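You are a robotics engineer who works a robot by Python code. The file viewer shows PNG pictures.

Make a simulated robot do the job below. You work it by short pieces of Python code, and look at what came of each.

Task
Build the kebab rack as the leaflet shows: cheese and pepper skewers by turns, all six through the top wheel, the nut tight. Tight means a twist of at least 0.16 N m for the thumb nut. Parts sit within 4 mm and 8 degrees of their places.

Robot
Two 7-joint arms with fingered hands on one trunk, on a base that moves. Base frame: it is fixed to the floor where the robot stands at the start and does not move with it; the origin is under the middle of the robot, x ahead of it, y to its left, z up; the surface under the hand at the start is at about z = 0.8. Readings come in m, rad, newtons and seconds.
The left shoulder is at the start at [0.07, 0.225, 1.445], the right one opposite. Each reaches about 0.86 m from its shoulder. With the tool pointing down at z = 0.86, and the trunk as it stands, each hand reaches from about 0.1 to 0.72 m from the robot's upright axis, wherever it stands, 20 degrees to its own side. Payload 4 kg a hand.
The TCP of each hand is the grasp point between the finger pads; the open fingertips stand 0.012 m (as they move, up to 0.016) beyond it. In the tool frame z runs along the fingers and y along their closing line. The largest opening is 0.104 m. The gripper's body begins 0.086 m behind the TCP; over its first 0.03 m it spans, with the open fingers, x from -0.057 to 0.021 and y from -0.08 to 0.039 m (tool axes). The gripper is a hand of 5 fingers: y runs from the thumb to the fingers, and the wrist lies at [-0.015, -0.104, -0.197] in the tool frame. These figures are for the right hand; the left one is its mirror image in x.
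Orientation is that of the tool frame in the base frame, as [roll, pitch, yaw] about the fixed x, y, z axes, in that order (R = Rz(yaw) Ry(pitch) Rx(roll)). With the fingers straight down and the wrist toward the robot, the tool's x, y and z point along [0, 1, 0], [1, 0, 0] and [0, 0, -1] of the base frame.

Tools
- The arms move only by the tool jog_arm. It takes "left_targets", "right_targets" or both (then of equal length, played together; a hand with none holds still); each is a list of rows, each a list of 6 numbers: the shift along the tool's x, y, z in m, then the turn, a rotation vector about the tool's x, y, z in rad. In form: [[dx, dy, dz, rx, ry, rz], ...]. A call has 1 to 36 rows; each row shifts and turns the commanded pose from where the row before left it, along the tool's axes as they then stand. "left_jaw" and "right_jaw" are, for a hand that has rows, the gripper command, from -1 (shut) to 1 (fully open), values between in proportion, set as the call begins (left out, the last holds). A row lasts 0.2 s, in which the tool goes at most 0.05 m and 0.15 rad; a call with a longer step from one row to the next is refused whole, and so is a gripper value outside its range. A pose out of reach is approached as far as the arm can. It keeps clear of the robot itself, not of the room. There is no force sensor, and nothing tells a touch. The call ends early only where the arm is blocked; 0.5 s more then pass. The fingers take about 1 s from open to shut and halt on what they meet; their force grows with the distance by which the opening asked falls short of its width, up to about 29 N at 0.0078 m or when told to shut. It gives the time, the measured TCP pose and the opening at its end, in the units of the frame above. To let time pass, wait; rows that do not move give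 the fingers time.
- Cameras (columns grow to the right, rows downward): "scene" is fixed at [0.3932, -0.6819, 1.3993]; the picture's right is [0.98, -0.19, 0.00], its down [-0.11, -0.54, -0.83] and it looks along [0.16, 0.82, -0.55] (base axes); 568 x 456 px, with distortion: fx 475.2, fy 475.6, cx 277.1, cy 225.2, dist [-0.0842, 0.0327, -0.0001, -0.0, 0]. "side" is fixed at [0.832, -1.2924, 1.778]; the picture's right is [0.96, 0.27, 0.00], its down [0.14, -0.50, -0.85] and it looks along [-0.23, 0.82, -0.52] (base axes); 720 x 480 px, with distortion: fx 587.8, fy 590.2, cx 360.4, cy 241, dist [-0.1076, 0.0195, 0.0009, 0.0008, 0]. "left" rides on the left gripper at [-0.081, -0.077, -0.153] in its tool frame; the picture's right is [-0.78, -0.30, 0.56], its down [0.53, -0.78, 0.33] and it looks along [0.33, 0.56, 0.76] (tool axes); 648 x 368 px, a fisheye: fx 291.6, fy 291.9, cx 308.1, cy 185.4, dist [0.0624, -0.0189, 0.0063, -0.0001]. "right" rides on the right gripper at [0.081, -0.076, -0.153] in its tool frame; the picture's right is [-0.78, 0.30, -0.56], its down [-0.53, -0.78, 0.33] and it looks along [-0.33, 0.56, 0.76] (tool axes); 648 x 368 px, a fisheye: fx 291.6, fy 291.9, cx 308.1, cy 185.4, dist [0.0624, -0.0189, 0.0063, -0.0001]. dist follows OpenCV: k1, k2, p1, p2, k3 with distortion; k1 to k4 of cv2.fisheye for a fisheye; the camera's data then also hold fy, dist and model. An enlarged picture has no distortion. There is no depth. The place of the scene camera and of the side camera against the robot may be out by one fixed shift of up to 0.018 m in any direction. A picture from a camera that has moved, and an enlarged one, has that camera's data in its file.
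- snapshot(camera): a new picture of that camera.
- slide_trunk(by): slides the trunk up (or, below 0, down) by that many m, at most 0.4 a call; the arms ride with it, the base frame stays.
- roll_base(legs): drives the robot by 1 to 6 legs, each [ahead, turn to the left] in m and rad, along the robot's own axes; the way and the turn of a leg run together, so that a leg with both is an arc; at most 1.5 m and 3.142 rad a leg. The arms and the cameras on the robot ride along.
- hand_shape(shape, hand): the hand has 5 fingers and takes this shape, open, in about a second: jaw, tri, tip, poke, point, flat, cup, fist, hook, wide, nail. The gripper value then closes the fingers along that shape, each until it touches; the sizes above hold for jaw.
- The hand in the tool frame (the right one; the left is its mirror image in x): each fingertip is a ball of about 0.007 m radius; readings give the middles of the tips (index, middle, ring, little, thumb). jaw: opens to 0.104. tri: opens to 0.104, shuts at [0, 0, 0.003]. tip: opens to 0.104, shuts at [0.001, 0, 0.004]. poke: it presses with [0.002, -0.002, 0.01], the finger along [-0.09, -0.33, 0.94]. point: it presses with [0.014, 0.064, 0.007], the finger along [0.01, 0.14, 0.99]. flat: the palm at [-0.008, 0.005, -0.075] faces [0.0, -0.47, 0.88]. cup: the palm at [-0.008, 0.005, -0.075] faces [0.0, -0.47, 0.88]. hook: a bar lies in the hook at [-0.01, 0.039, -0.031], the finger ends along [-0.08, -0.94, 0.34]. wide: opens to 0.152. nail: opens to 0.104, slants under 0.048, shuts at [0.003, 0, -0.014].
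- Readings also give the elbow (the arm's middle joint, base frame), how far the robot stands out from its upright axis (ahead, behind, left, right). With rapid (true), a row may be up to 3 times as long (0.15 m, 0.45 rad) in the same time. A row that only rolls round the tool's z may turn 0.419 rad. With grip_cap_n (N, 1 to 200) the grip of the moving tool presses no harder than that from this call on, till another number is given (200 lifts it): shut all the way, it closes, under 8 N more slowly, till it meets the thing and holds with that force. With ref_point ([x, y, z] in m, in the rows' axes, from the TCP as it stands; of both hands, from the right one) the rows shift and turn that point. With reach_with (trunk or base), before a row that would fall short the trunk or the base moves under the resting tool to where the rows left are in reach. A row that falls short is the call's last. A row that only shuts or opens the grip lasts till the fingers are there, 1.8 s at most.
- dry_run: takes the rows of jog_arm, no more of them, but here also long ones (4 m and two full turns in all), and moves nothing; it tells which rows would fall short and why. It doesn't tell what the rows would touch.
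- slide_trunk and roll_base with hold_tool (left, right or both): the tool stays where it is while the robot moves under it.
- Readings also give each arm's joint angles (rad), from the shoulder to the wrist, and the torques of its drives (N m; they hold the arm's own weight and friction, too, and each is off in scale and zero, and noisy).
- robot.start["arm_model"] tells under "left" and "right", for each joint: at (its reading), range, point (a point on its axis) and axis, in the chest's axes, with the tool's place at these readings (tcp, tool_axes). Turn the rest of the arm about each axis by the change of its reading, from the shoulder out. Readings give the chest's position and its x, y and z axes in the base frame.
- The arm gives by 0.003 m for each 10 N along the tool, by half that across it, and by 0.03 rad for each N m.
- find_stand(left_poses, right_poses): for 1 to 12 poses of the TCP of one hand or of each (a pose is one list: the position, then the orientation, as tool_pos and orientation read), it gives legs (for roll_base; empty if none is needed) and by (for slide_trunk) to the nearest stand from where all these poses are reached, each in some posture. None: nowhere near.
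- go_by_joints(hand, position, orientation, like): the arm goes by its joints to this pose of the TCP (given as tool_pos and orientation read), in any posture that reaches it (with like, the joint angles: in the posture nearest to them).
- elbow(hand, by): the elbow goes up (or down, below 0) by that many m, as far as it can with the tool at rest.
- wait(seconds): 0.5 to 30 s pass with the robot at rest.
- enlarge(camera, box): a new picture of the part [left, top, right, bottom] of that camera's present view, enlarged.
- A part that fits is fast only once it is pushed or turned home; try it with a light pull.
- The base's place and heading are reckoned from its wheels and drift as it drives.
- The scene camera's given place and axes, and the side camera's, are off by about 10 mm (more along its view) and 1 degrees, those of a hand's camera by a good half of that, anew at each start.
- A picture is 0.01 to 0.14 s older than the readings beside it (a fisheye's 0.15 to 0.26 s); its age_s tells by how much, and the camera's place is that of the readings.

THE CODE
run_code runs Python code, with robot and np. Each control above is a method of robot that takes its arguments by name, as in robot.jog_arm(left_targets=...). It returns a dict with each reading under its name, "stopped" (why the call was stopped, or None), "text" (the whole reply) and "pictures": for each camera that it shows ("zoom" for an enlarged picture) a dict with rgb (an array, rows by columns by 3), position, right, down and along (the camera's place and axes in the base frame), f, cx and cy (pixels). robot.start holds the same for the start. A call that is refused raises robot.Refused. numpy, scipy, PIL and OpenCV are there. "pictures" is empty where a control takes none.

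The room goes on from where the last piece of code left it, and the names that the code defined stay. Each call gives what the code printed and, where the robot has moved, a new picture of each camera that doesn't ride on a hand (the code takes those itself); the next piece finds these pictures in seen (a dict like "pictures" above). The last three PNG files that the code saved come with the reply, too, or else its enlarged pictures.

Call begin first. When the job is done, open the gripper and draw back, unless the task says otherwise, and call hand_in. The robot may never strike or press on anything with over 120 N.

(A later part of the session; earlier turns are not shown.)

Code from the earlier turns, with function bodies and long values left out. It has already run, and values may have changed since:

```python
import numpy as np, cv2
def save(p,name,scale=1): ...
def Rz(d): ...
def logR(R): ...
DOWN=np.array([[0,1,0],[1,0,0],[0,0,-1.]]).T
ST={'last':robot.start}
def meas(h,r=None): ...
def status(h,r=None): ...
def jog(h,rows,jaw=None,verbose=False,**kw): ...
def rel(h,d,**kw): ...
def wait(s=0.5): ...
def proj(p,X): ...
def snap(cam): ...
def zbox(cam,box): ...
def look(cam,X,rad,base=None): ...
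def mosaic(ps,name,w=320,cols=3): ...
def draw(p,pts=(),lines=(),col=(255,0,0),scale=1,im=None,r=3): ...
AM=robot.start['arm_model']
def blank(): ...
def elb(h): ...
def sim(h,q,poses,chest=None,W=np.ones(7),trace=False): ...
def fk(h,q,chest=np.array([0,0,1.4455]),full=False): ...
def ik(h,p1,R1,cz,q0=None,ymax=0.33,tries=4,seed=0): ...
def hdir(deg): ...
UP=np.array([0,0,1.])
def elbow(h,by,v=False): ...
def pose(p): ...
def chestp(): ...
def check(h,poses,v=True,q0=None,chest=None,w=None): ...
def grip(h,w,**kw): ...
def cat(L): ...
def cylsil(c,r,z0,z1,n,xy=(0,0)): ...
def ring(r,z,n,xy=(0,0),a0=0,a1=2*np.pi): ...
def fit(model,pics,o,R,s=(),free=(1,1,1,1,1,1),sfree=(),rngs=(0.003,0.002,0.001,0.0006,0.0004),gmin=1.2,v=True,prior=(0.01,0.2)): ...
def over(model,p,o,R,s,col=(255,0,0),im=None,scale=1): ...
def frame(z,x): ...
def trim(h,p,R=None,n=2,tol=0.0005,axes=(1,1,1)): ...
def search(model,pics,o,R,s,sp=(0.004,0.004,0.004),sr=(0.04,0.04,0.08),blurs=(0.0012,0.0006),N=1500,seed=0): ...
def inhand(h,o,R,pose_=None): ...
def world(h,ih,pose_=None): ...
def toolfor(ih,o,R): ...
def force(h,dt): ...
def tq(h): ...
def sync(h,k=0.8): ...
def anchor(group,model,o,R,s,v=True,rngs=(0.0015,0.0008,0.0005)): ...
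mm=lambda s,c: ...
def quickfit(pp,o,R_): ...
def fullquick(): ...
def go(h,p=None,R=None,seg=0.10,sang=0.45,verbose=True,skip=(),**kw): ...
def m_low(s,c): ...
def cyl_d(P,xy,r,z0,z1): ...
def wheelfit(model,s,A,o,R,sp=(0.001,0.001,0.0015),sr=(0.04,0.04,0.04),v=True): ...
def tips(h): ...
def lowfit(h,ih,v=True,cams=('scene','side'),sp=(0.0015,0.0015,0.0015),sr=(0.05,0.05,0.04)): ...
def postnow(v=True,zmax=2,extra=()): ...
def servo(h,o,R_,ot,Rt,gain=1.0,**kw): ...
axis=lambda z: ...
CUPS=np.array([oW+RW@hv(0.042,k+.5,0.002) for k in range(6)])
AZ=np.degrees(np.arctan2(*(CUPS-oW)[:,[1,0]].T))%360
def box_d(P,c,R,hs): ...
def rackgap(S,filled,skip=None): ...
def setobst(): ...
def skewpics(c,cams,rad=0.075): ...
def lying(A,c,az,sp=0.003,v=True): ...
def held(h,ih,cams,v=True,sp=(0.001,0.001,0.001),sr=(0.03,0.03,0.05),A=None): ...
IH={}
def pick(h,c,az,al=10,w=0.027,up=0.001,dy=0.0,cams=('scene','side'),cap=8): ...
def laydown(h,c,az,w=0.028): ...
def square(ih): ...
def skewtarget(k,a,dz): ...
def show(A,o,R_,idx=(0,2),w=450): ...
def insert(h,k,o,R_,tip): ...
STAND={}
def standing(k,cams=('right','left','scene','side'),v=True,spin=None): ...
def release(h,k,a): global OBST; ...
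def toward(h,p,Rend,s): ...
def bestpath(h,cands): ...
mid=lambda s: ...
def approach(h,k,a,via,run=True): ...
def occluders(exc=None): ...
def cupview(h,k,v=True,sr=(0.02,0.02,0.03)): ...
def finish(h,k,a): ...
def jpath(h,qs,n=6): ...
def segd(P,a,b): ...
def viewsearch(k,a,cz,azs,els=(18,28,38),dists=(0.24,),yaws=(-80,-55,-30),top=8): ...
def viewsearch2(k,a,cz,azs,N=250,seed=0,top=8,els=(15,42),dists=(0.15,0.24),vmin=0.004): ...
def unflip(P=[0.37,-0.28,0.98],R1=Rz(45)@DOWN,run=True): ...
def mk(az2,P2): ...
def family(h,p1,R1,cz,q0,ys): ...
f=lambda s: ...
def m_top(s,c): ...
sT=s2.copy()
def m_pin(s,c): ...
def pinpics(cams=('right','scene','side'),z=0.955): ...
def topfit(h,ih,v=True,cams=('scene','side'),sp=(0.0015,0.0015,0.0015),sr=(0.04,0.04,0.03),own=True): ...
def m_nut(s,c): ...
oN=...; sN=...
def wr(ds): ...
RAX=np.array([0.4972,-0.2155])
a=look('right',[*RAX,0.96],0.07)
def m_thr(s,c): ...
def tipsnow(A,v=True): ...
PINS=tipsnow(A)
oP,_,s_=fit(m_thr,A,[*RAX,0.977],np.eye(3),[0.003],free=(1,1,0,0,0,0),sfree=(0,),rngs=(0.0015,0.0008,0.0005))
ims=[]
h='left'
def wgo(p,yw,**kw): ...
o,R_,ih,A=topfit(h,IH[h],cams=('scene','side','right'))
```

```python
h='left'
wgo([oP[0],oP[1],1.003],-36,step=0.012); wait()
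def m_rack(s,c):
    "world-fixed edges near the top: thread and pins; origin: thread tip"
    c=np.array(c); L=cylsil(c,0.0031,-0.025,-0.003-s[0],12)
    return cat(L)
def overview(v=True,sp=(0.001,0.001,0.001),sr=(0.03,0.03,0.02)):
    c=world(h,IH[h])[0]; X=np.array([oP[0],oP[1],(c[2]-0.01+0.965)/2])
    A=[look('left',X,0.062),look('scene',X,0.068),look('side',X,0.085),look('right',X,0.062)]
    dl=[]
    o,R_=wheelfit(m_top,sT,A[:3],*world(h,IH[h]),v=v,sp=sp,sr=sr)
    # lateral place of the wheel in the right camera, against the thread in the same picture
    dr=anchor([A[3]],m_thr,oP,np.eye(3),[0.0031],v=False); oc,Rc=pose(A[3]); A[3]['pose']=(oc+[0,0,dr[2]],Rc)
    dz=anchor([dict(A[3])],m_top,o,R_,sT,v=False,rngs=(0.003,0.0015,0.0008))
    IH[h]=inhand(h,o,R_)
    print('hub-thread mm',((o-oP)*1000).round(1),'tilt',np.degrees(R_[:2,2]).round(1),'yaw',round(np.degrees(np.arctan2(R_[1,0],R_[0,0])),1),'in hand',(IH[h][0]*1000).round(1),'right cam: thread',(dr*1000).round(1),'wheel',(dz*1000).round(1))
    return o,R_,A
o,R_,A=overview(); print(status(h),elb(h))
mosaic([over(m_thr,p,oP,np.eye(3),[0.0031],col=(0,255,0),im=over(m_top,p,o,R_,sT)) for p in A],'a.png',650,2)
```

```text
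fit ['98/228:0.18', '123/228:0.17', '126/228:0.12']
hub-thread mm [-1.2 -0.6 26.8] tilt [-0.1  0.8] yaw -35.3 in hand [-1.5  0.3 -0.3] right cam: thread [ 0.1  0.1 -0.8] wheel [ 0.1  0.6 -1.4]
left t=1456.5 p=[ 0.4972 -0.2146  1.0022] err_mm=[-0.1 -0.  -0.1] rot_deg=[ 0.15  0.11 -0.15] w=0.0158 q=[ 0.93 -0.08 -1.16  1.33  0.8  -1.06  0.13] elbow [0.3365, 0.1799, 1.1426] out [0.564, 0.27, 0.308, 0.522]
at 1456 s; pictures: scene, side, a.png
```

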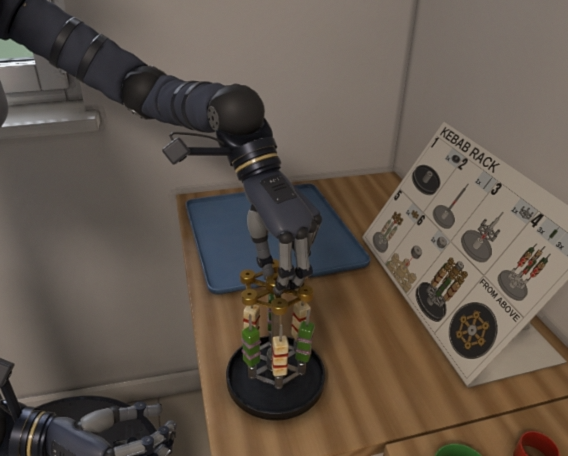

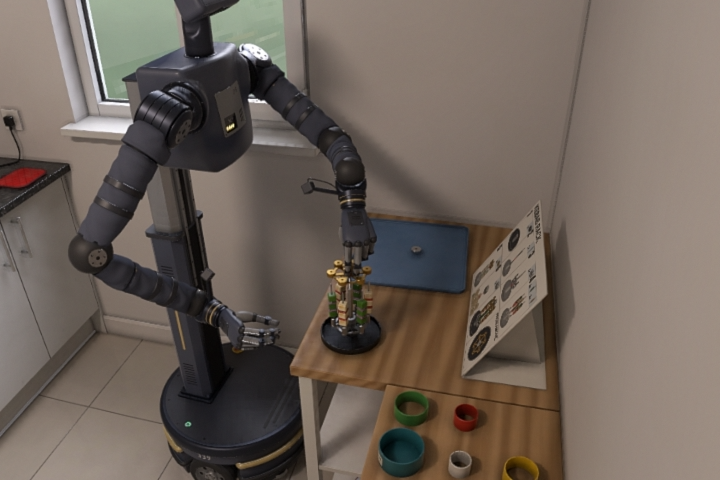

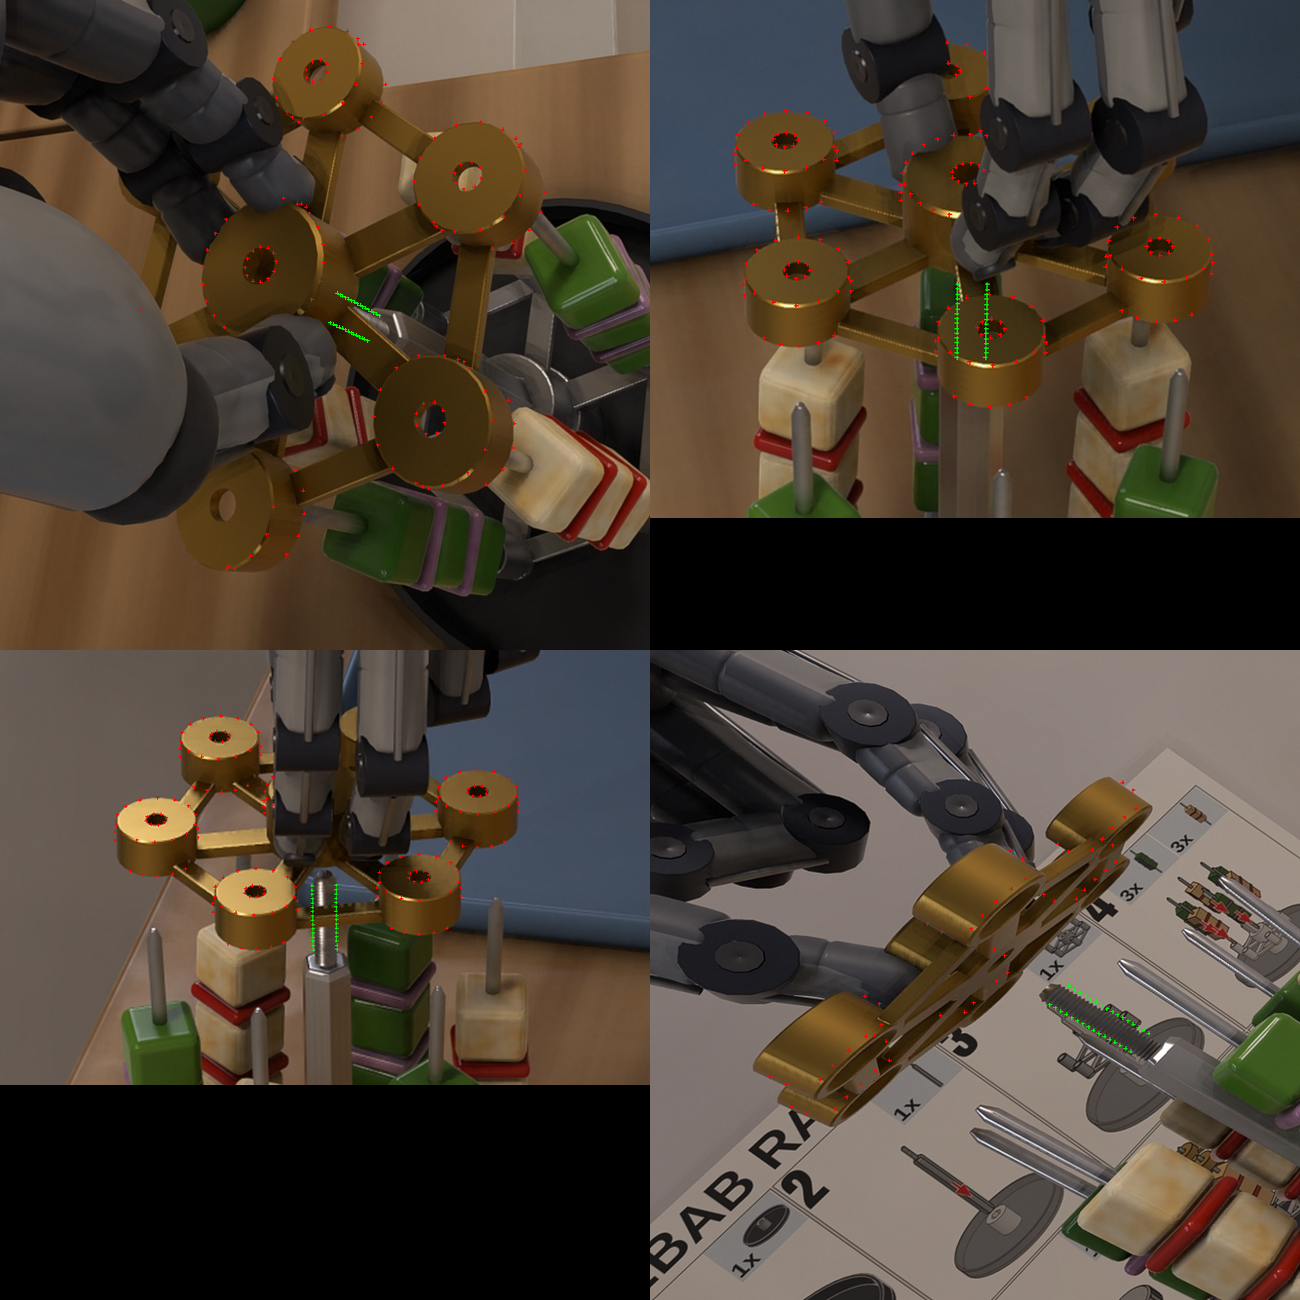

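```python
h='left'; t0=tq(h)
for zt in (0.994,0.989,0.984,0.980,0.977,0.974):
    servo(h,o,R_,[oP[0],oP[1],zt],Rz(-36),gain=0.7); wait(); F=force(h,tq(h)-t0)
    o,R_,A=overview(v=False); print('   target',zt,'F',F[:3].round(1))
    if F[2]>3.2 or np.hypot(*(o-oP)[:2])>0.0025 or o[2]-zt>0.0025 or IH[h][0][2]>0.001: break
mosaic([A[0],A[1],A[2],A[3]],'a.png',600,2)
```

```text
hub-thread mm [-0.2  0.2 17.8] tilt [-0.2  0.3] yaw -35.1 in hand [-1.3  0.1 -0.9] right cam: thread [ 0.1  0.1 -1.1] wheel [ 0.1  0.5 -1. ]
   target 0.994 F [-2.4  0.1 -0.9]
hub-thread mm [ 0.6 -0.7 13.1] tilt [-0.   0.3] yaw -35.9 in hand [-0.6 -0.  -1.1] right cam: thread [-0.1  0.3  0.8] wheel [ 0.1  0.1 -1.1]
   target 0.989 F [-3.2 -0.4 -2.2]
hub-thread mm [-0.4 -0.6  7.6] tilt [-0.1  0.3] yaw -35.9 in hand [-1.6 -0.1 -0.9] right cam: thread [ 0.1 -0.1 -0.9] wheel [ 0.   0.3 -0.9]
   target 0.984 F [-3.9 -0.8 -1.4]
hub-thread mm [-0.2  0.   4.4] tilt [ 0.2 -0.3] yaw -36.0 in hand [-1.   0.2 -0.9] right cam: thread [ 0.   0.1 -0.3] wheel [-0.   0.7 -1. ]
   target 0.98 F [-4.7 -0.9 -1.3]
hub-thread mm [-0.1  0.9  1. ] tilt [-0.3 -0.2] yaw -36.0 in hand [-1.3 -0.  -1.2] right cam: thread [-0.2  0.3  1. ] wheel [ 0.   0.4 -1.1]
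   target 0.977 F [-6.5  0.2 -1. ]
hub-thread mm [ 0.5  0.  -2.4] tilt [1.  0.5] yaw -38.1 in hand [-1.   0.3 -0.3] right cam: thread [-0.3  0.8  1.3] wheel [-0.   0.5 -1. ]
   target 0.974 F [-5.7 -0.7 -1.2]
at 1465 s; pictures: scene, side, a.png
```

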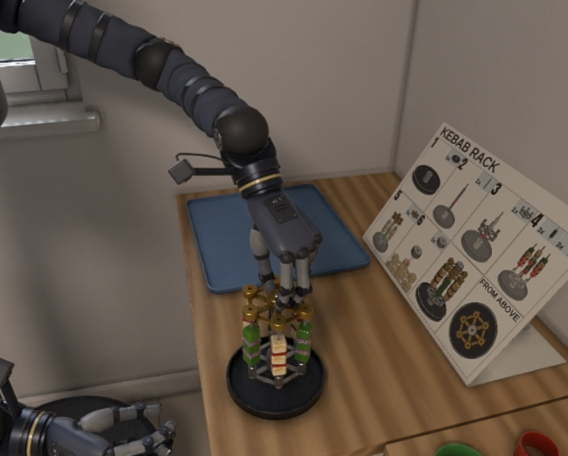

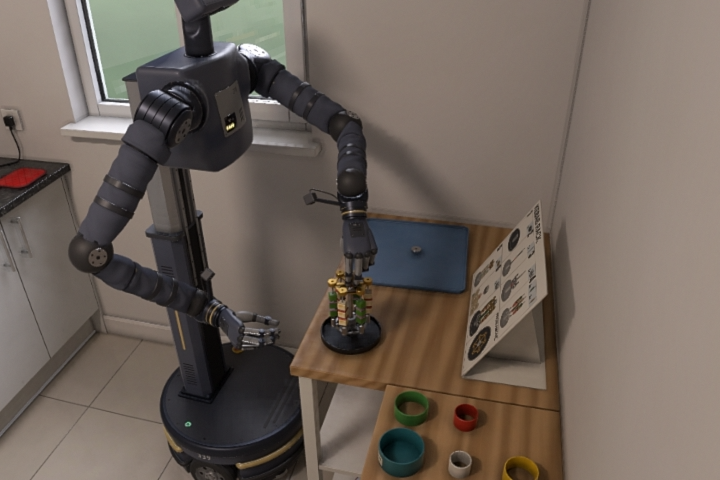

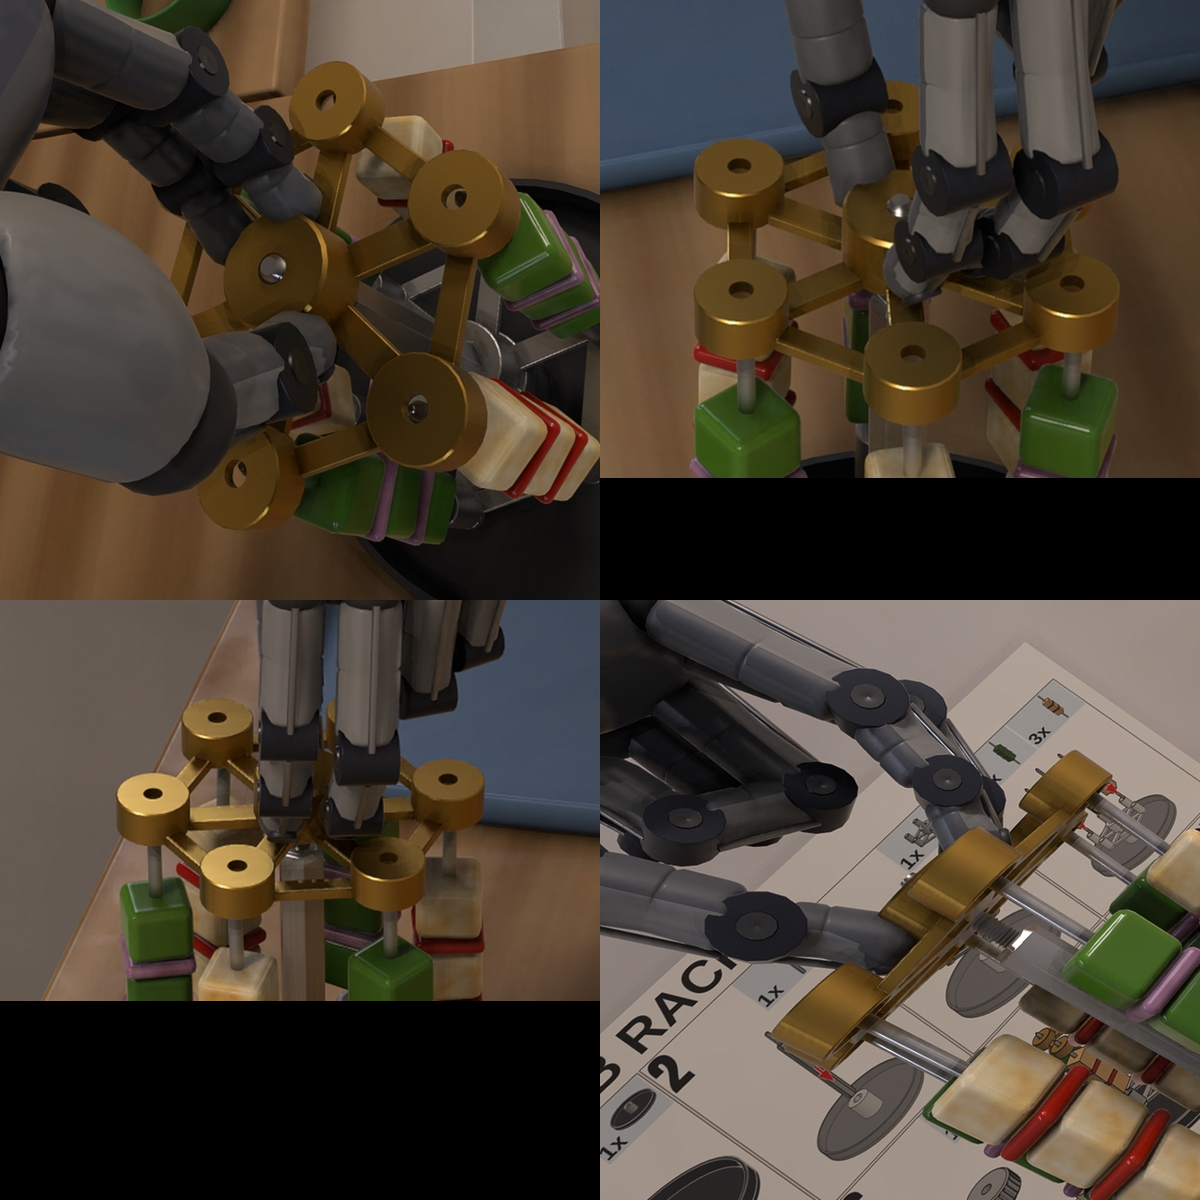

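```python
h='left'; t0=tq(h); print(status(h),elb(h))
for i in range(6):
    rel(h,[0,0,-0.0022],verbose=False); wait(); F=force(h,tq(h)-t0)
    o,R_,A=overview(v=False); print('   F',F[:3].round(1),'hub top',round(o[2],4))
    if F[2]>3.5 or o[2]<0.9635: break
mosaic([A[0],A[1],A[2],A[3]],'a.png',600,2)
```

```text
left t=1464.5 p=[ 0.4983 -0.2144  0.9735] err_mm=[-0.6 -0.6  0. ] rot_deg=[-0.15  0.25  0.19] w=0.0162 q=[ 1.11 -0.04 -1.48  1.26  1.   -0.83  0.24] elbow [0.3663, 0.1948, 1.1816] out [0.566, 0.27, 0.308, 0.521]
hub-thread mm [-0.4 -0.1 -4.6] tilt [1.1 0.4] yaw -38.0 in hand [-0.7  0.2 -1. ] right cam: thread [-0.1  0.2  0.6] wheel [-0.   0.8 -1.4]
   F [ 0.2  0.4 -0.3] hub top 0.9714
hub-thread mm [ 0.1 -0.1 -5.7] tilt [0.5 0.8] yaw -36.0 in hand [-1.4  0.1 -0.2] right cam: thread [-0.1 -0.3  1.6] wheel [-0.1  1.  -1.3]
   F [-0.5  0.8  0.2] hub top 0.9703
hub-thread mm [ 0.3  1.1 -8.3] tilt [0.5 0.7] yaw -35.9 in hand [-0.7  0.3 -0.9] right cam: thread [-0.2  0.   1.6] wheel [ 0.   0.2 -1.3]
   F [0.  0.3 0.1] hub top 0.9677
hub-thread mm [ -0.4   0.6 -10.1] tilt [0.5 0.7] yaw -36.0 in hand [-1.2  0.2 -0.4] right cam: thread [-0.  -0.   0.2] wheel [-0.   0.6 -1.4]
   F [-0.3  0.8  0.4] hub top 0.9659
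hub-thread mm [ -0.3   0.4 -12.2] tilt [0.3 0.7] yaw -36.0 in hand [-0.4  0.5  0. ] right cam: thread [-0.1 -0.2  1. ] wheel [-0.   0.4 -1.5]
   F [ 0.3 -0.2  0.5] hub top 0.9638
hub-thread mm [ -0.3   0.1 -12.4] tilt [-0.  -0.1] yaw -36.0 in hand [-1.3  0.2 -1.2] right cam: thread [-0.  -0.6  1.3] wheel [-0.   0.4 -1.3]
   F [-0.4  0.6  5.7] hub top 0.9636
at 1471 s; pictures: scene, side, a.png
```

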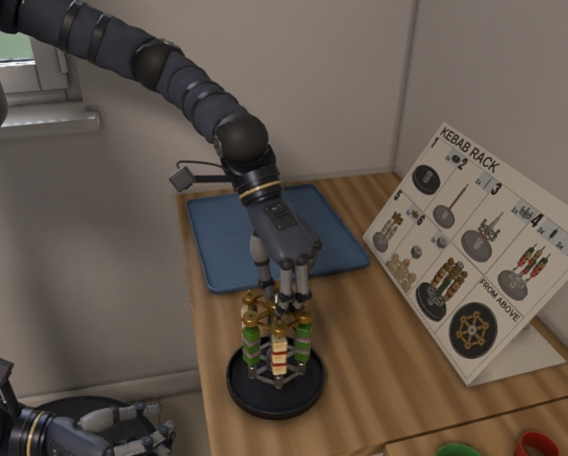

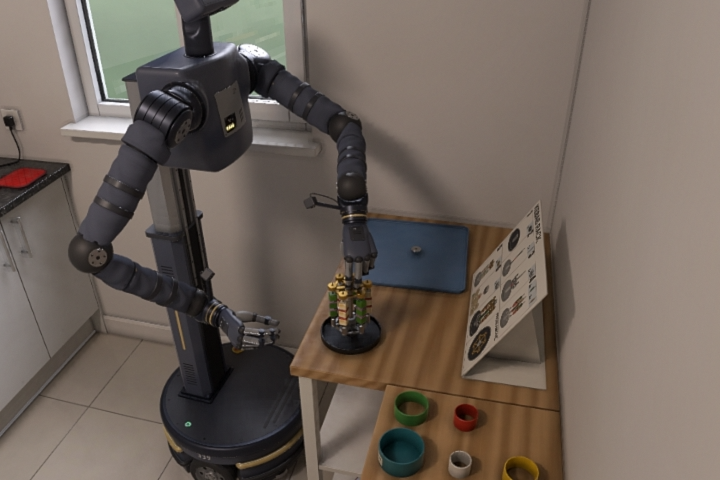

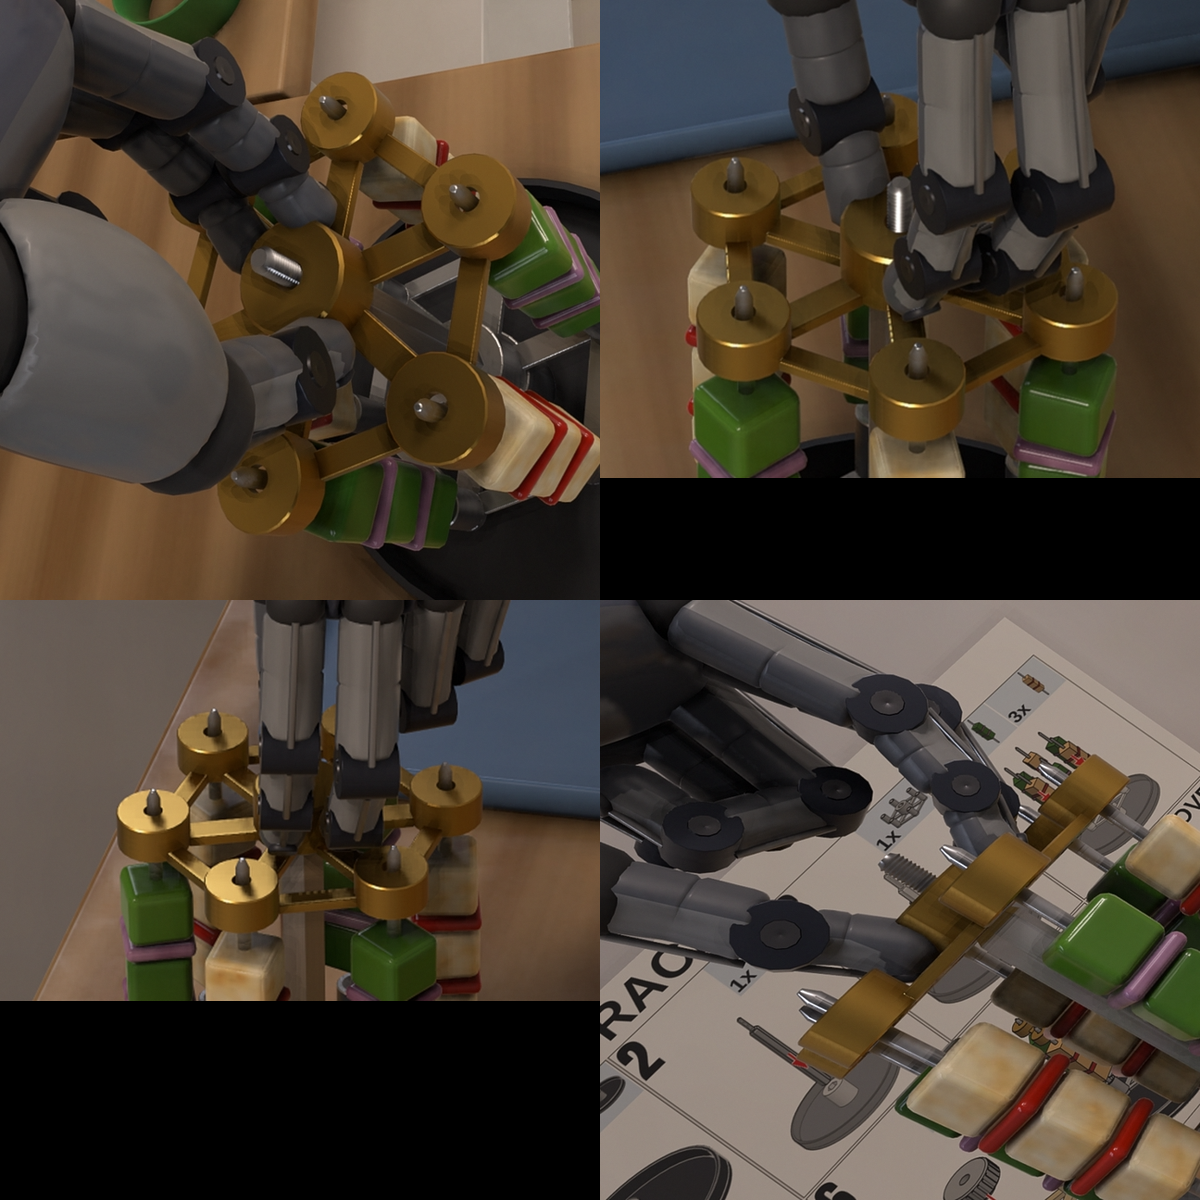

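```python
h='left'
rel(h,[0,0,0.0015],verbose=False); grip(h,0.030,grip_cap_n=6); wait(); rel(h,[0,0,0.02],step=0.005,verbose=False); rel(h,[0.0,0.02,0.03],step=0.01,verbose=False); wait(); sync(h)
X=np.array([*RAX,0.96]); A=[look('left',X,0.062),look('scene',X,0.068),look('side',X,0.085),look('right',X,0.062)]
oG,RG=wheelfit(m_top,sT,A[:3],np.array([*RAX,0.9636]),Rz(-36)); print(oG,np.degrees(logR(RG)))
mosaic(A,'a.png',600,2)
# obstacle model now includes the top wheel
_so=setobst
def setobst():
    P,r=_so(); Q=[[*RAX,0.956]]; rr=[0.016]
    for k in range(6): Q.append([*(RAX+0.042*hdir(AZ[k])[:2]),0.9535]); rr.append(0.012)
    return np.vstack([P,Q]),np.r_[r,rr]
OBST=setobst()
b=snap('scene'); save(zbox('scene',[375,215,450,290]),'b.png')
```

```text
fit ['84/228:0.22', '192/228:0.15', '186/228:0.14']
[ 0.4967 -0.2146  0.9635] [  0.0225  -0.0465 -35.7238]
at 1477 s; pictures: scene, side, a.png, b.png
```

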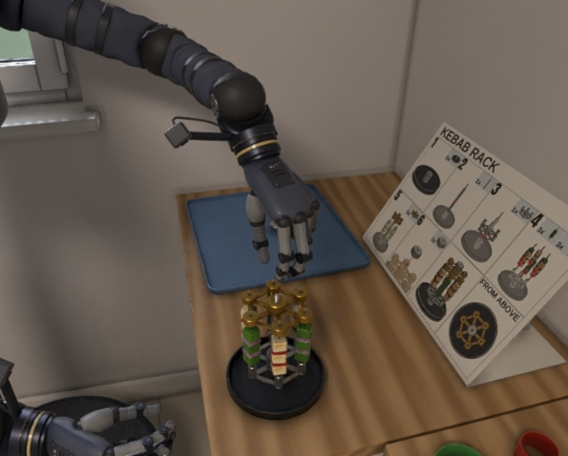

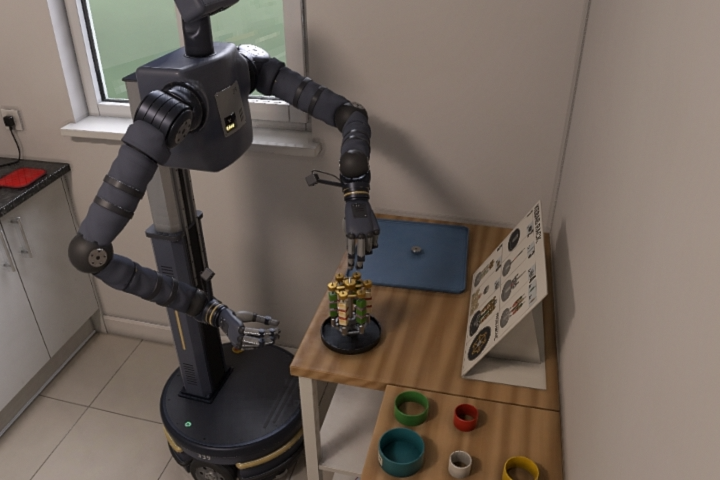

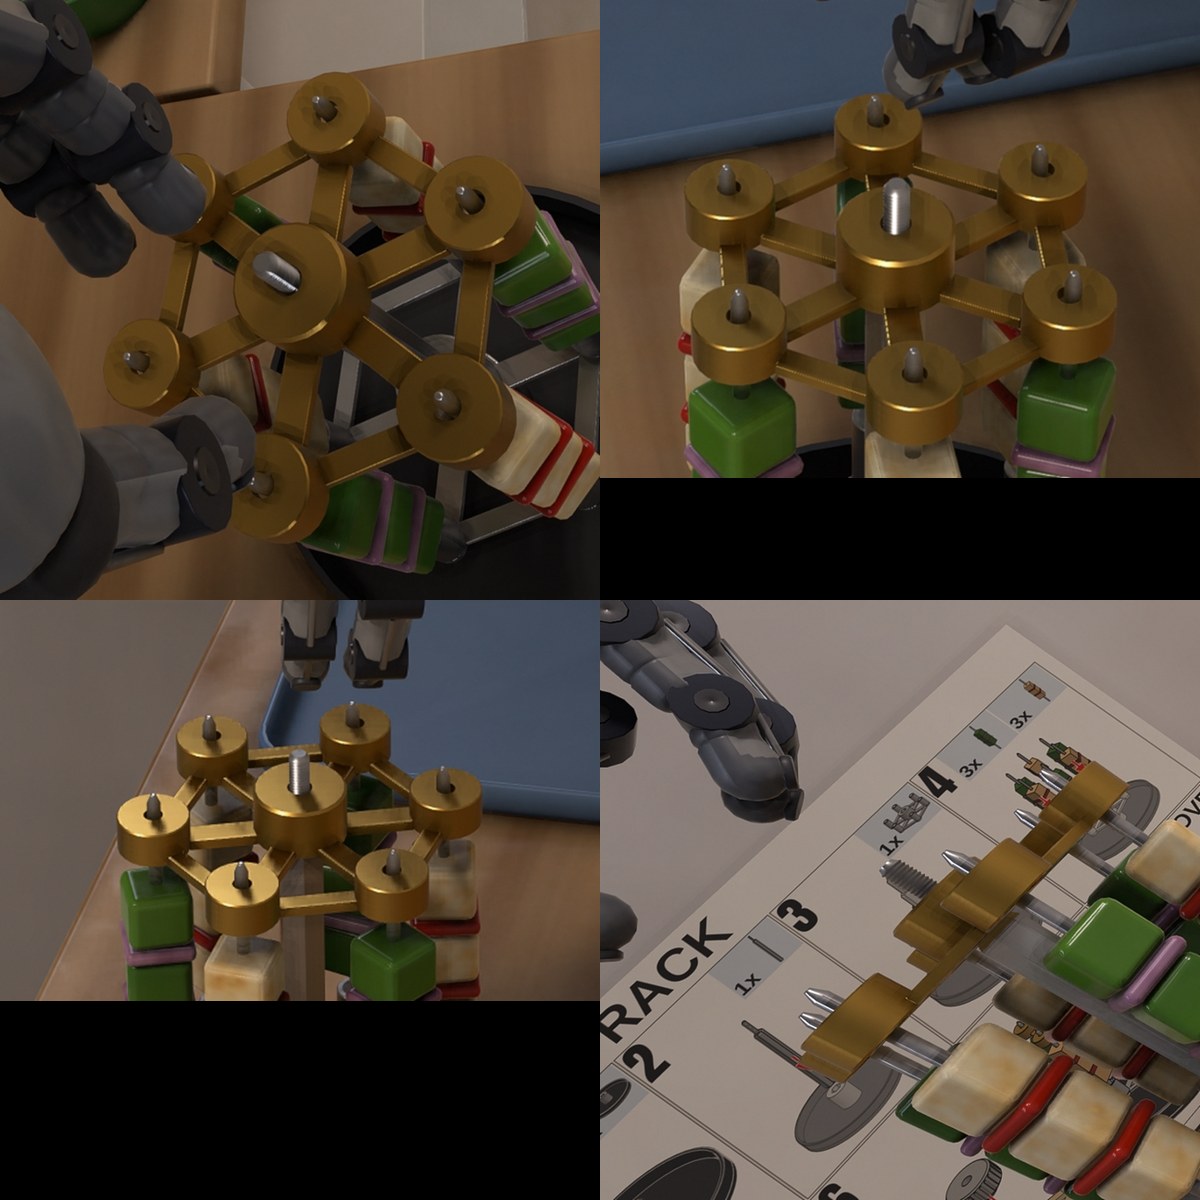

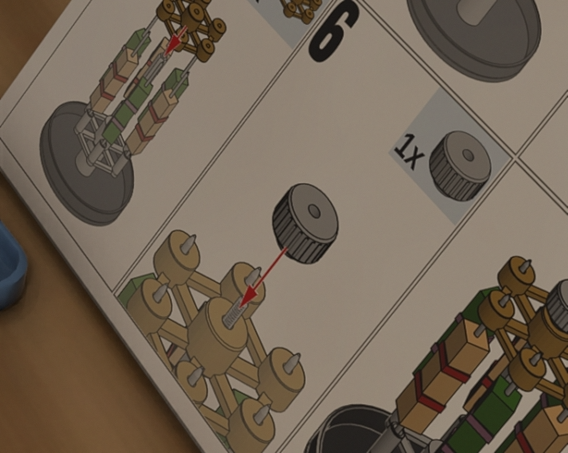

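```python
PN=np.array([*RAX,0.978])
for h,y0,q0 in (('left',-65,[1.11,-0.04,-1.48,1.26,1.,-0.83,0.24]),('right',20,[0.5,0.8,-1.0,1.9,0.6,-1.0,0.5])):
  for cz in (1.328,1.38,1.44):
    ok,qs,e,m=ik(h,PN,Rz(y0)@DOWN,cz,q0=q0,tries=1); print(h,cz,ok,qs.round(2),e.round(2))
    for sg in (1,-1):
        q=qs.copy(); last=None
        for y in np.arange(y0+sg*10,y0+sg*260,sg*10):
            q2,sh,tr=sim(h,q,[(PN,Rz(y)@DOWN)],np.array([0,0,cz]),trace=True); lo,hi=np.array(AM[h]['range']).T; mg=np.minimum(q2-lo,hi-q2).min()
            if sh>0.001 or mg<0.12: break
            q=q2; last=(y,q.round(2),tr[-1][1].round(2))
        print('    ',last)
blank()
```

```text
left 1.328 True [ 1.12 -0.08 -1.45  1.24  0.97 -0.93  0.2 ] [0.37 0.18 1.19]
     (np.int64(-15), array([ 1.03, -0.23, -1.44,  1.26,  0.39, -1.39,  1.21]), array([0.34, 0.13, 1.17]))
     (np.int64(-105), array([ 1.14, -0.22, -1.33,  0.84,  1.56, -1.1 , -0.95]), array([0.36, 0.14, 1.2 ]))
left 1.38 True [ 1.01 -0.11 -1.44  1.14  0.91 -0.86  0.12] [0.35 0.17 1.21]
     (np.int64(-15), array([ 0.89, -0.25, -1.4 ,  1.16,  0.25, -1.3 ,  1.16]), array([0.32, 0.12, 1.18]))
     (np.int64(-105), array([ 1.06, -0.27, -1.32,  0.69,  1.53, -1.06, -1.09]), array([0.35, 0.12, 1.23]))
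left 1.44 True [ 0.91 -0.16 -1.43  0.97  0.89 -0.74  0.01] [0.33 0.15 1.24]
     (np.int64(-25), array([ 0.78, -0.24, -1.37,  1.04,  0.2 , -1.06,  0.96]), array([0.3 , 0.13, 1.22]))
     (np.int64(-85), array([ 0.94, -0.22, -1.38,  0.77,  1.3 , -0.8 , -0.68]), array([0.33, 0.13, 1.26]))
right 1.328 True [ 0.73  1.03 -1.07  2.04  0.71 -1.    0.68] [ 0.2 -0.5  1.2]
     (np.int64(160), array([ 1.14,  0.58, -1.29,  1.19,  1.75, -1.85, -2.16]), array([ 0.33, -0.39,  1.21]))
     (np.int64(-40), array([ 0.68,  0.68, -0.99,  2.01,  0.28, -1.84,  1.61]), array([ 0.25, -0.42,  1.13]))
right 1.38 True [ 0.56  0.96 -0.99  1.94  0.61 -0.93  0.64] [ 0.19 -0.49  1.21]
     (np.int64(180), array([ 1.12,  0.47, -1.39,  1.08,  1.6 , -1.88, -2.52]), array([ 0.34, -0.36,  1.25]))
     (np.int64(-50), array([ 0.49,  0.53, -0.85,  1.87,  0.06, -1.86,  1.61]), array([ 0.22, -0.38,  1.13]))
right 1.44 True [ 0.41  0.85 -0.91  1.8   0.52 -0.84  0.55] [ 0.17 -0.46  1.24]
     (np.int64(200), array([ 1.08,  0.36, -1.53,  0.96,  1.44, -1.82, -2.86]), array([ 0.35, -0.32,  1.29]))
     (np.int64(-70), array([ 0.34,  0.26, -0.64,  1.61, -0.24, -1.87,  1.7 ]), array([ 0.19, -0.3 ,  1.14]))
at 1477 s; pictures: a.png
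```

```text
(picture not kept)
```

```python
h='left'
go(h,[0.54,-0.10,1.01],Rz(-50)@DOWN,verbose=False); elbow(h,-0.06)
go(h,[0.60,0.03,0.93],Rz(-10)@DOWN,seg=0.04,sang=0.25,verbose=False)
Rn=Rz(25)@DOWN; grip(h,0.037,grip_cap_n=6)
go(h,oN+[0,-0.012,0.035],Rn,seg=0.04,sang=0.25); wait(); sync(h)
def nutfit(A,o,R_,v=True,free=(1,1,1,1,1,0),sp=0.0012):
    A=[a for a in A if a is not None]
    o,R_=search(m_nut,A,o,R_,sN,sp=(sp,sp,sp),sr=(0.02*free[3],0.02*free[4],0),N=800); o,R_,_=fit(m_nut,A,o,R_,sN,free=free,rngs=(0.001,0.0006,0.0004),v=v); return o,R_
A=[look(h,oN,0.03),look('scene',oN,0.03),look('side',oN,0.04)]
oN,RN=nutfit(A,oN,np.eye(3),free=(1,1,1,0,0,0)); print(oN)
pg=np.array([oN[0],oN[1],0.8178])
go(h,pg+[0,0,0.016],Rn,step=0.008,verbose=False); trim(h,pg+[0,0,0.016],Rn,n=3)
t0=tq(h); rel(h,[0,0,-0.016],step=0.004,verbose=False); trim(h,pg,Rn,n=2,tol=0.0007); print(force(h,tq(h)-t0)[:3].round(1))
grip(h,0,grip_cap_n=6); wait(); print(tips(h)); jog(h,[[0]*6]*2,jaw=-1,grip_cap_n=7); wait(); print(tips(h))
ih=inhand(h,oN,RN); rel(h,[0,0,0.012],step=0.003,verbose=False); wait()
c=world(h,ih)[0]; A=[look(h,c,0.03),look('scene',c,0.03),look('side',c,0.04)]
o,R_=nutfit(A,*world(h,ih)); IH[h]=ih=inhand(h,o,R_); print(o,np.degrees(R_[:2,2]).round(1),(ih[0]*1000).round(1),tips(h))
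mosaic([over(m_nut,p,o,R_,sN) for p in A],'a.png',450,3)
```

```text
left t=1493.0 p=[0.5784 0.1844 0.8552] err_mm=[0.1 0.6 0.3] rot_deg=[ 0.12  0.28 -0.12] w=0.0347 q=[ 0.34  0.2  -0.47  1.49 -0.18 -1.3   0.92] elbow [0.1967, 0.2804, 1.029] out [0.634, 0.27, 0.352, 0.522]
fit ['41/60:0.06', '48/60:0.07', '48/60:0.07']
[0.5804 0.197  0.82  ]
trim left left over mm [-0.5  0.2  0.1]
trim left left over mm [-1.   0.5  0.8]
[ 0.6  0.3 -0.4]
[ -8.8  18.    4.5   9.3  17.5   4.3  -0.6 -19.7   3.1]
[ -8.8  18.    4.5   9.3  17.5   4.3  -0.6 -19.7   3.1]
fit ['34/60:0.13', '30/60:0.13', '31/60:0.13']
[0.5819 0.1975 0.831 ] [-1.4 -2.3] [ 0.4  1.4 -0.9] [ -8.8  18.    4.5   9.3  17.5   4.3  -0.6 -19.7   3.1]
at 1508 s; pictures: scene, side, a.png
```

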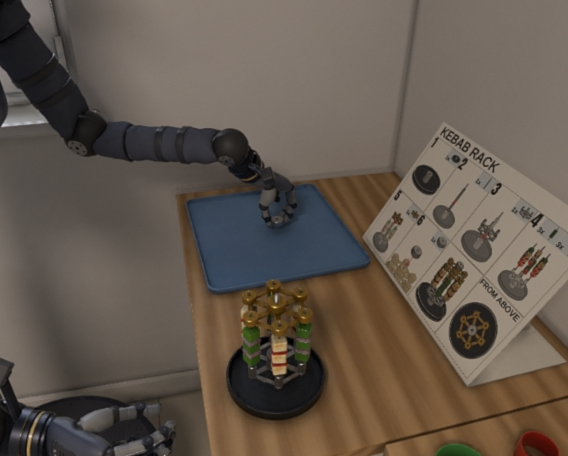

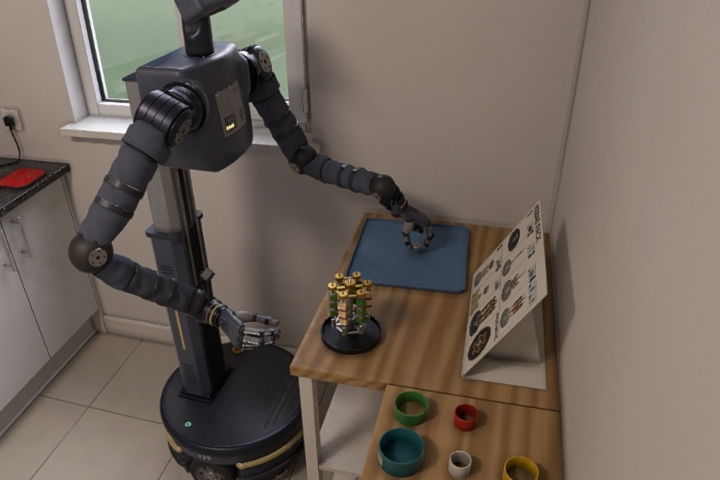

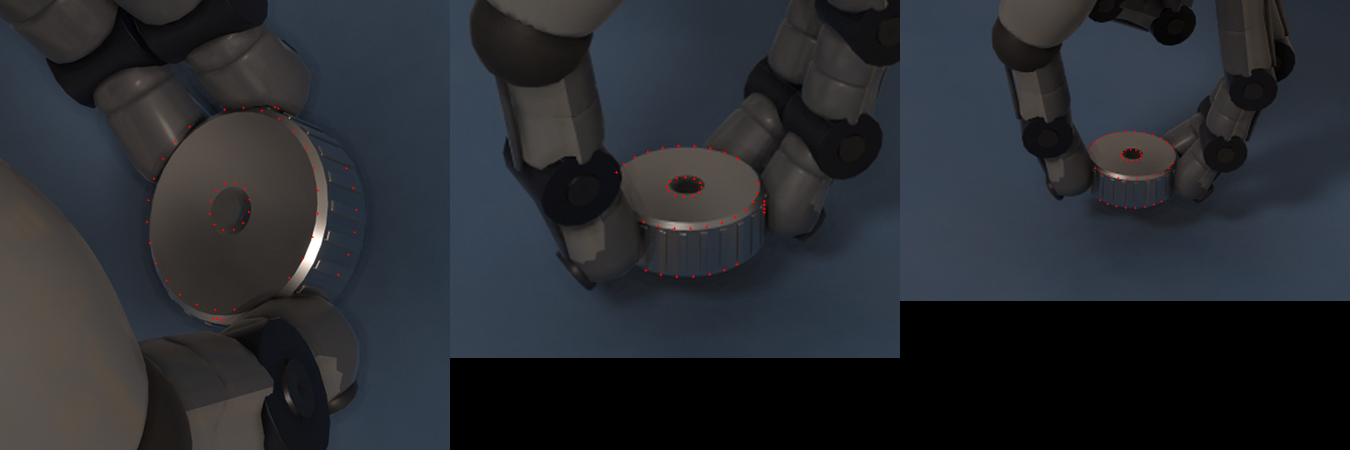

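```python
h='left'
kw=dict(step=0.02,ang=0.1,seg=0.05,sang=0.25,verbose=False)
go(h,[0.60,0.05,0.85],Rz(-10)@DOWN,**kw); go(h,[0.58,-0.06,0.86],Rz(-35)@DOWN,**kw); go(h,[0.56,-0.08,1.01],Rz(-35)@DOWN,**kw)
go(h,[*RAX,1.008],Rz(-28)@DOWN,**kw); wait(); print(status(h),elb(h),tips(h))
c=world(h,IH[h])[0]; X=c-[0,0,0.012]; A=[look(h,c,0.03),look('scene',X,0.035),look('side',X,0.045),look('right',X,0.032)]
o,R_=nutfit(A[:3],*world(h,IH[h])); IH[h]=ih=inhand(h,o,R_); print(o,np.degrees(R_[:2,2]).round(1),(ih[0]*1000).round(1))
mosaic([over(m_nut,p,o,R_,sN) for p in A[:3]]+[A[3]],'a.png',600,2)
```

```text
left t=1523.4 p=[ 0.4966 -0.2157  1.0079] err_mm=[-0.6 -0.2 -0.1] rot_deg=[ 0.25  0.1  -0.01] w=0.0221 q=[ 1.06 -0.17 -1.38  1.35  0.48 -1.33  0.97] elbow [0.3514, 0.1502, 1.1763] out [0.555, 0.27, 0.308, 0.522] [ -7.9  17.8   4.6   8.3  17.3   3.8   0.1 -19.6   3.8]
fit ['36/60:0.15', '34/60:0.11', '30/60:0.17']
[ 0.4976 -0.2164  1.0094] [-1.  -3.3] [ 0.1  1.1 -1.5]
at 1523 s; pictures: scene, side, a.png
```

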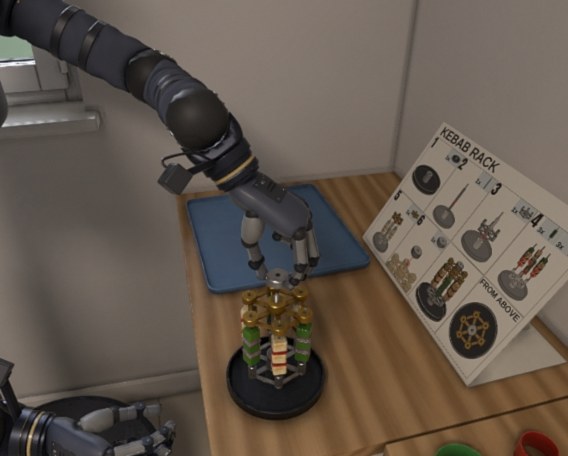

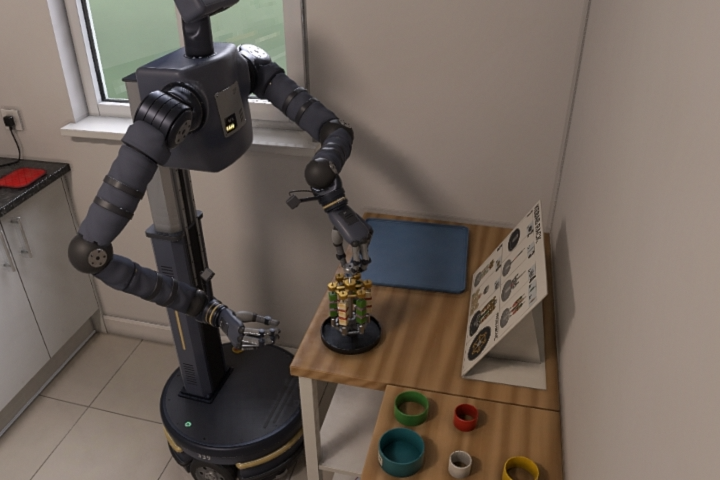

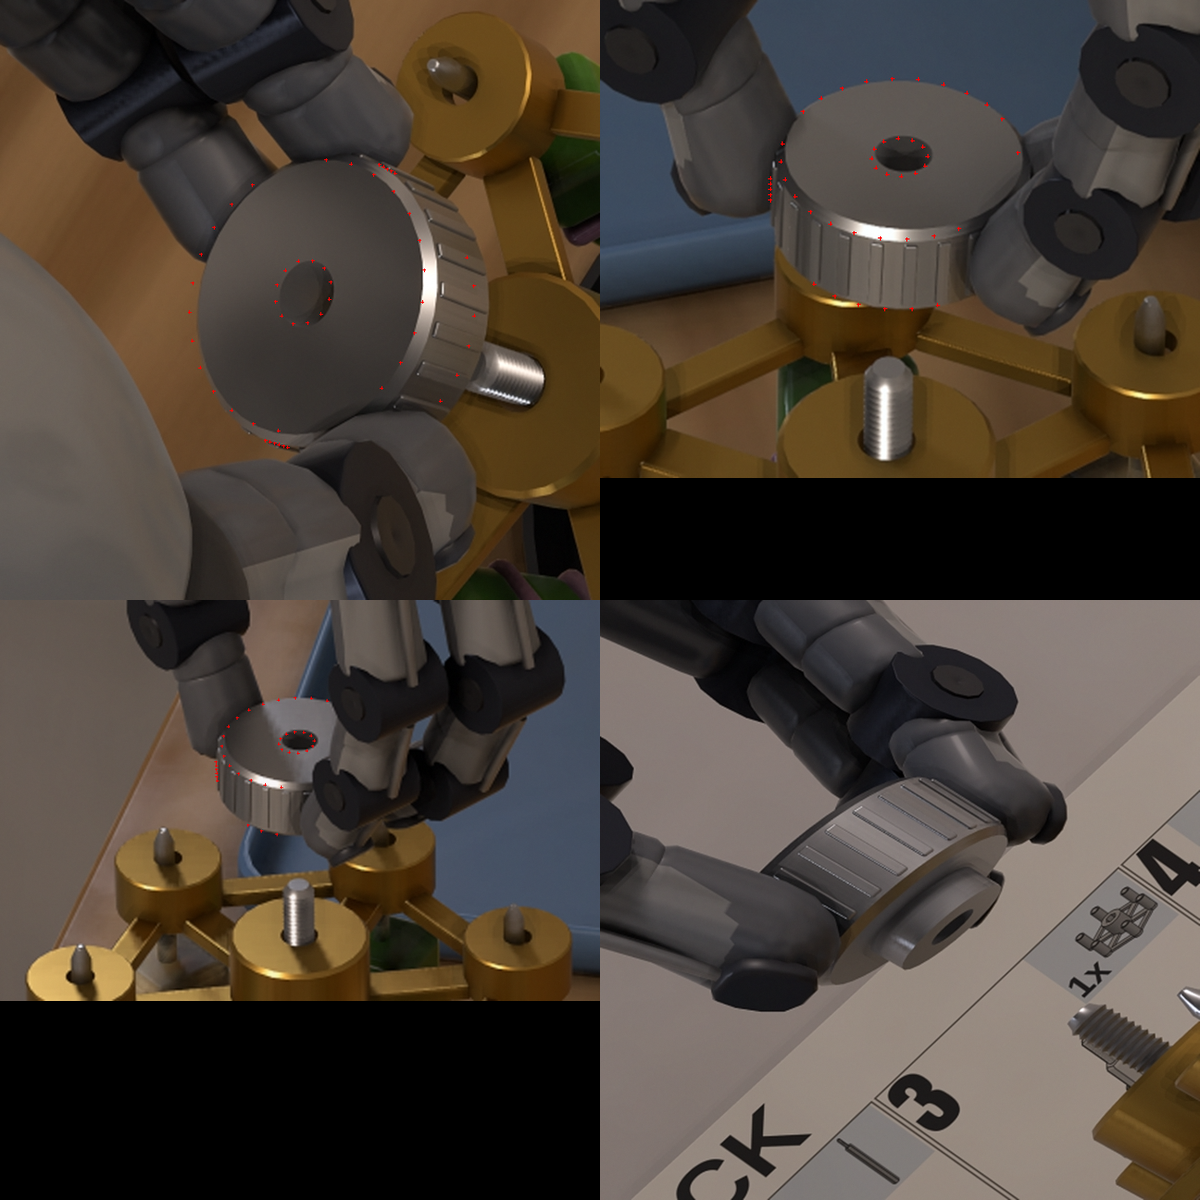

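```python
h='left'
def m_nut(s,c):
    "origin: top centre. s: outer r, top face r, hole r, head height, collar r, whole height"
    c=np.array(c); a=np.arctan2(c[1],c[0]); L=cylsil(c,s[0],-s[3]+0.002,-0.003,6)+[ring(s[0]-0.0003,-s[3],10,(0,0),a-1.1,a+1.1)]
    el=np.arctan2(c[2]+0.012,np.hypot(c[0],c[1]))
    if c[2]>0.003: L+=[ring(s[1],0,28),ring(s[2],0,12)]
    else: L+=[ring(s[1],0,10,(0,0),a-1.1,a+1.1)]
    if el<0.1: L+=cylsil(c,s[4],-s[5]+0.0006,-s[3]-0.0012,3)+[ring(s[4],-s[5],8,(0,0),a-1.1,a+1.1)]
    return cat(L)
sN=np.array([0.0153,0.014,0.0033,0.0112,0.009,0.015])
p=dict(A[3]); anchor([p],m_nut,o,R_,sN,rngs=(0.003,0.0015,0.0008))
_,_,s2=fit(m_nut,[p],o,R_,sN,free=(0,0,0,0,0,0),sfree=(3,4,5),rngs=(0.0015,0.0008)); print(s2)
over(m_nut,p,o,R_,s2).save('b.png')
def m_stud(s,c):
    "origin: thread tip centre; the stud over the hub, with the hub's top"
    c=np.array(c); L=cylsil(c,0.0031,-0.0115,-0.003-s[0],8)
    return cat(L)
def rackanchor(p):
    "shift the camera so that the top wheel fits"
    return anchor([p],m_top,oG,RG,sT,v=False,rngs=(0.002,0.001,0.0006))
servo(h,o,R_,[oP[0],oP[1],0.994],frame(UP,R_[:,0]),gain=0.9); wait()
c=world(h,IH[h])[0]; X=c-[0,0,0.014]; A=[look(h,c,0.03),look('scene',X,0.035),look('side',X,0.045),look('right',X,0.032)]
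o,R_=nutfit(A[:3],*world(h,IH[h])); IH[h]=ih=inhand(h,o,R_); print(o,np.degrees(R_[:2,2]).round(1),(ih[0]*1000).round(1))
mosaic([over(m_stud,p,oP,np.eye(3),[0],col=(0,255,0),im=over(m_nut,p,o,R_,sN)) for p in A],'a.png',600,2)
```

```text
anchor right [-0.05  0.01  0.25]
fit ['25/46:0.14']
[0.0153 0.014  0.0033 0.0113 0.0093 0.0157]
fit ['39/62:0.14', '37/62:0.14', '29/62:0.14']
[ 0.497  -0.216   0.9939] [-1.2  0.1] [ 0.   1.1 -2. ]
at 1525 s; pictures: scene, side, b.png, a.png
```

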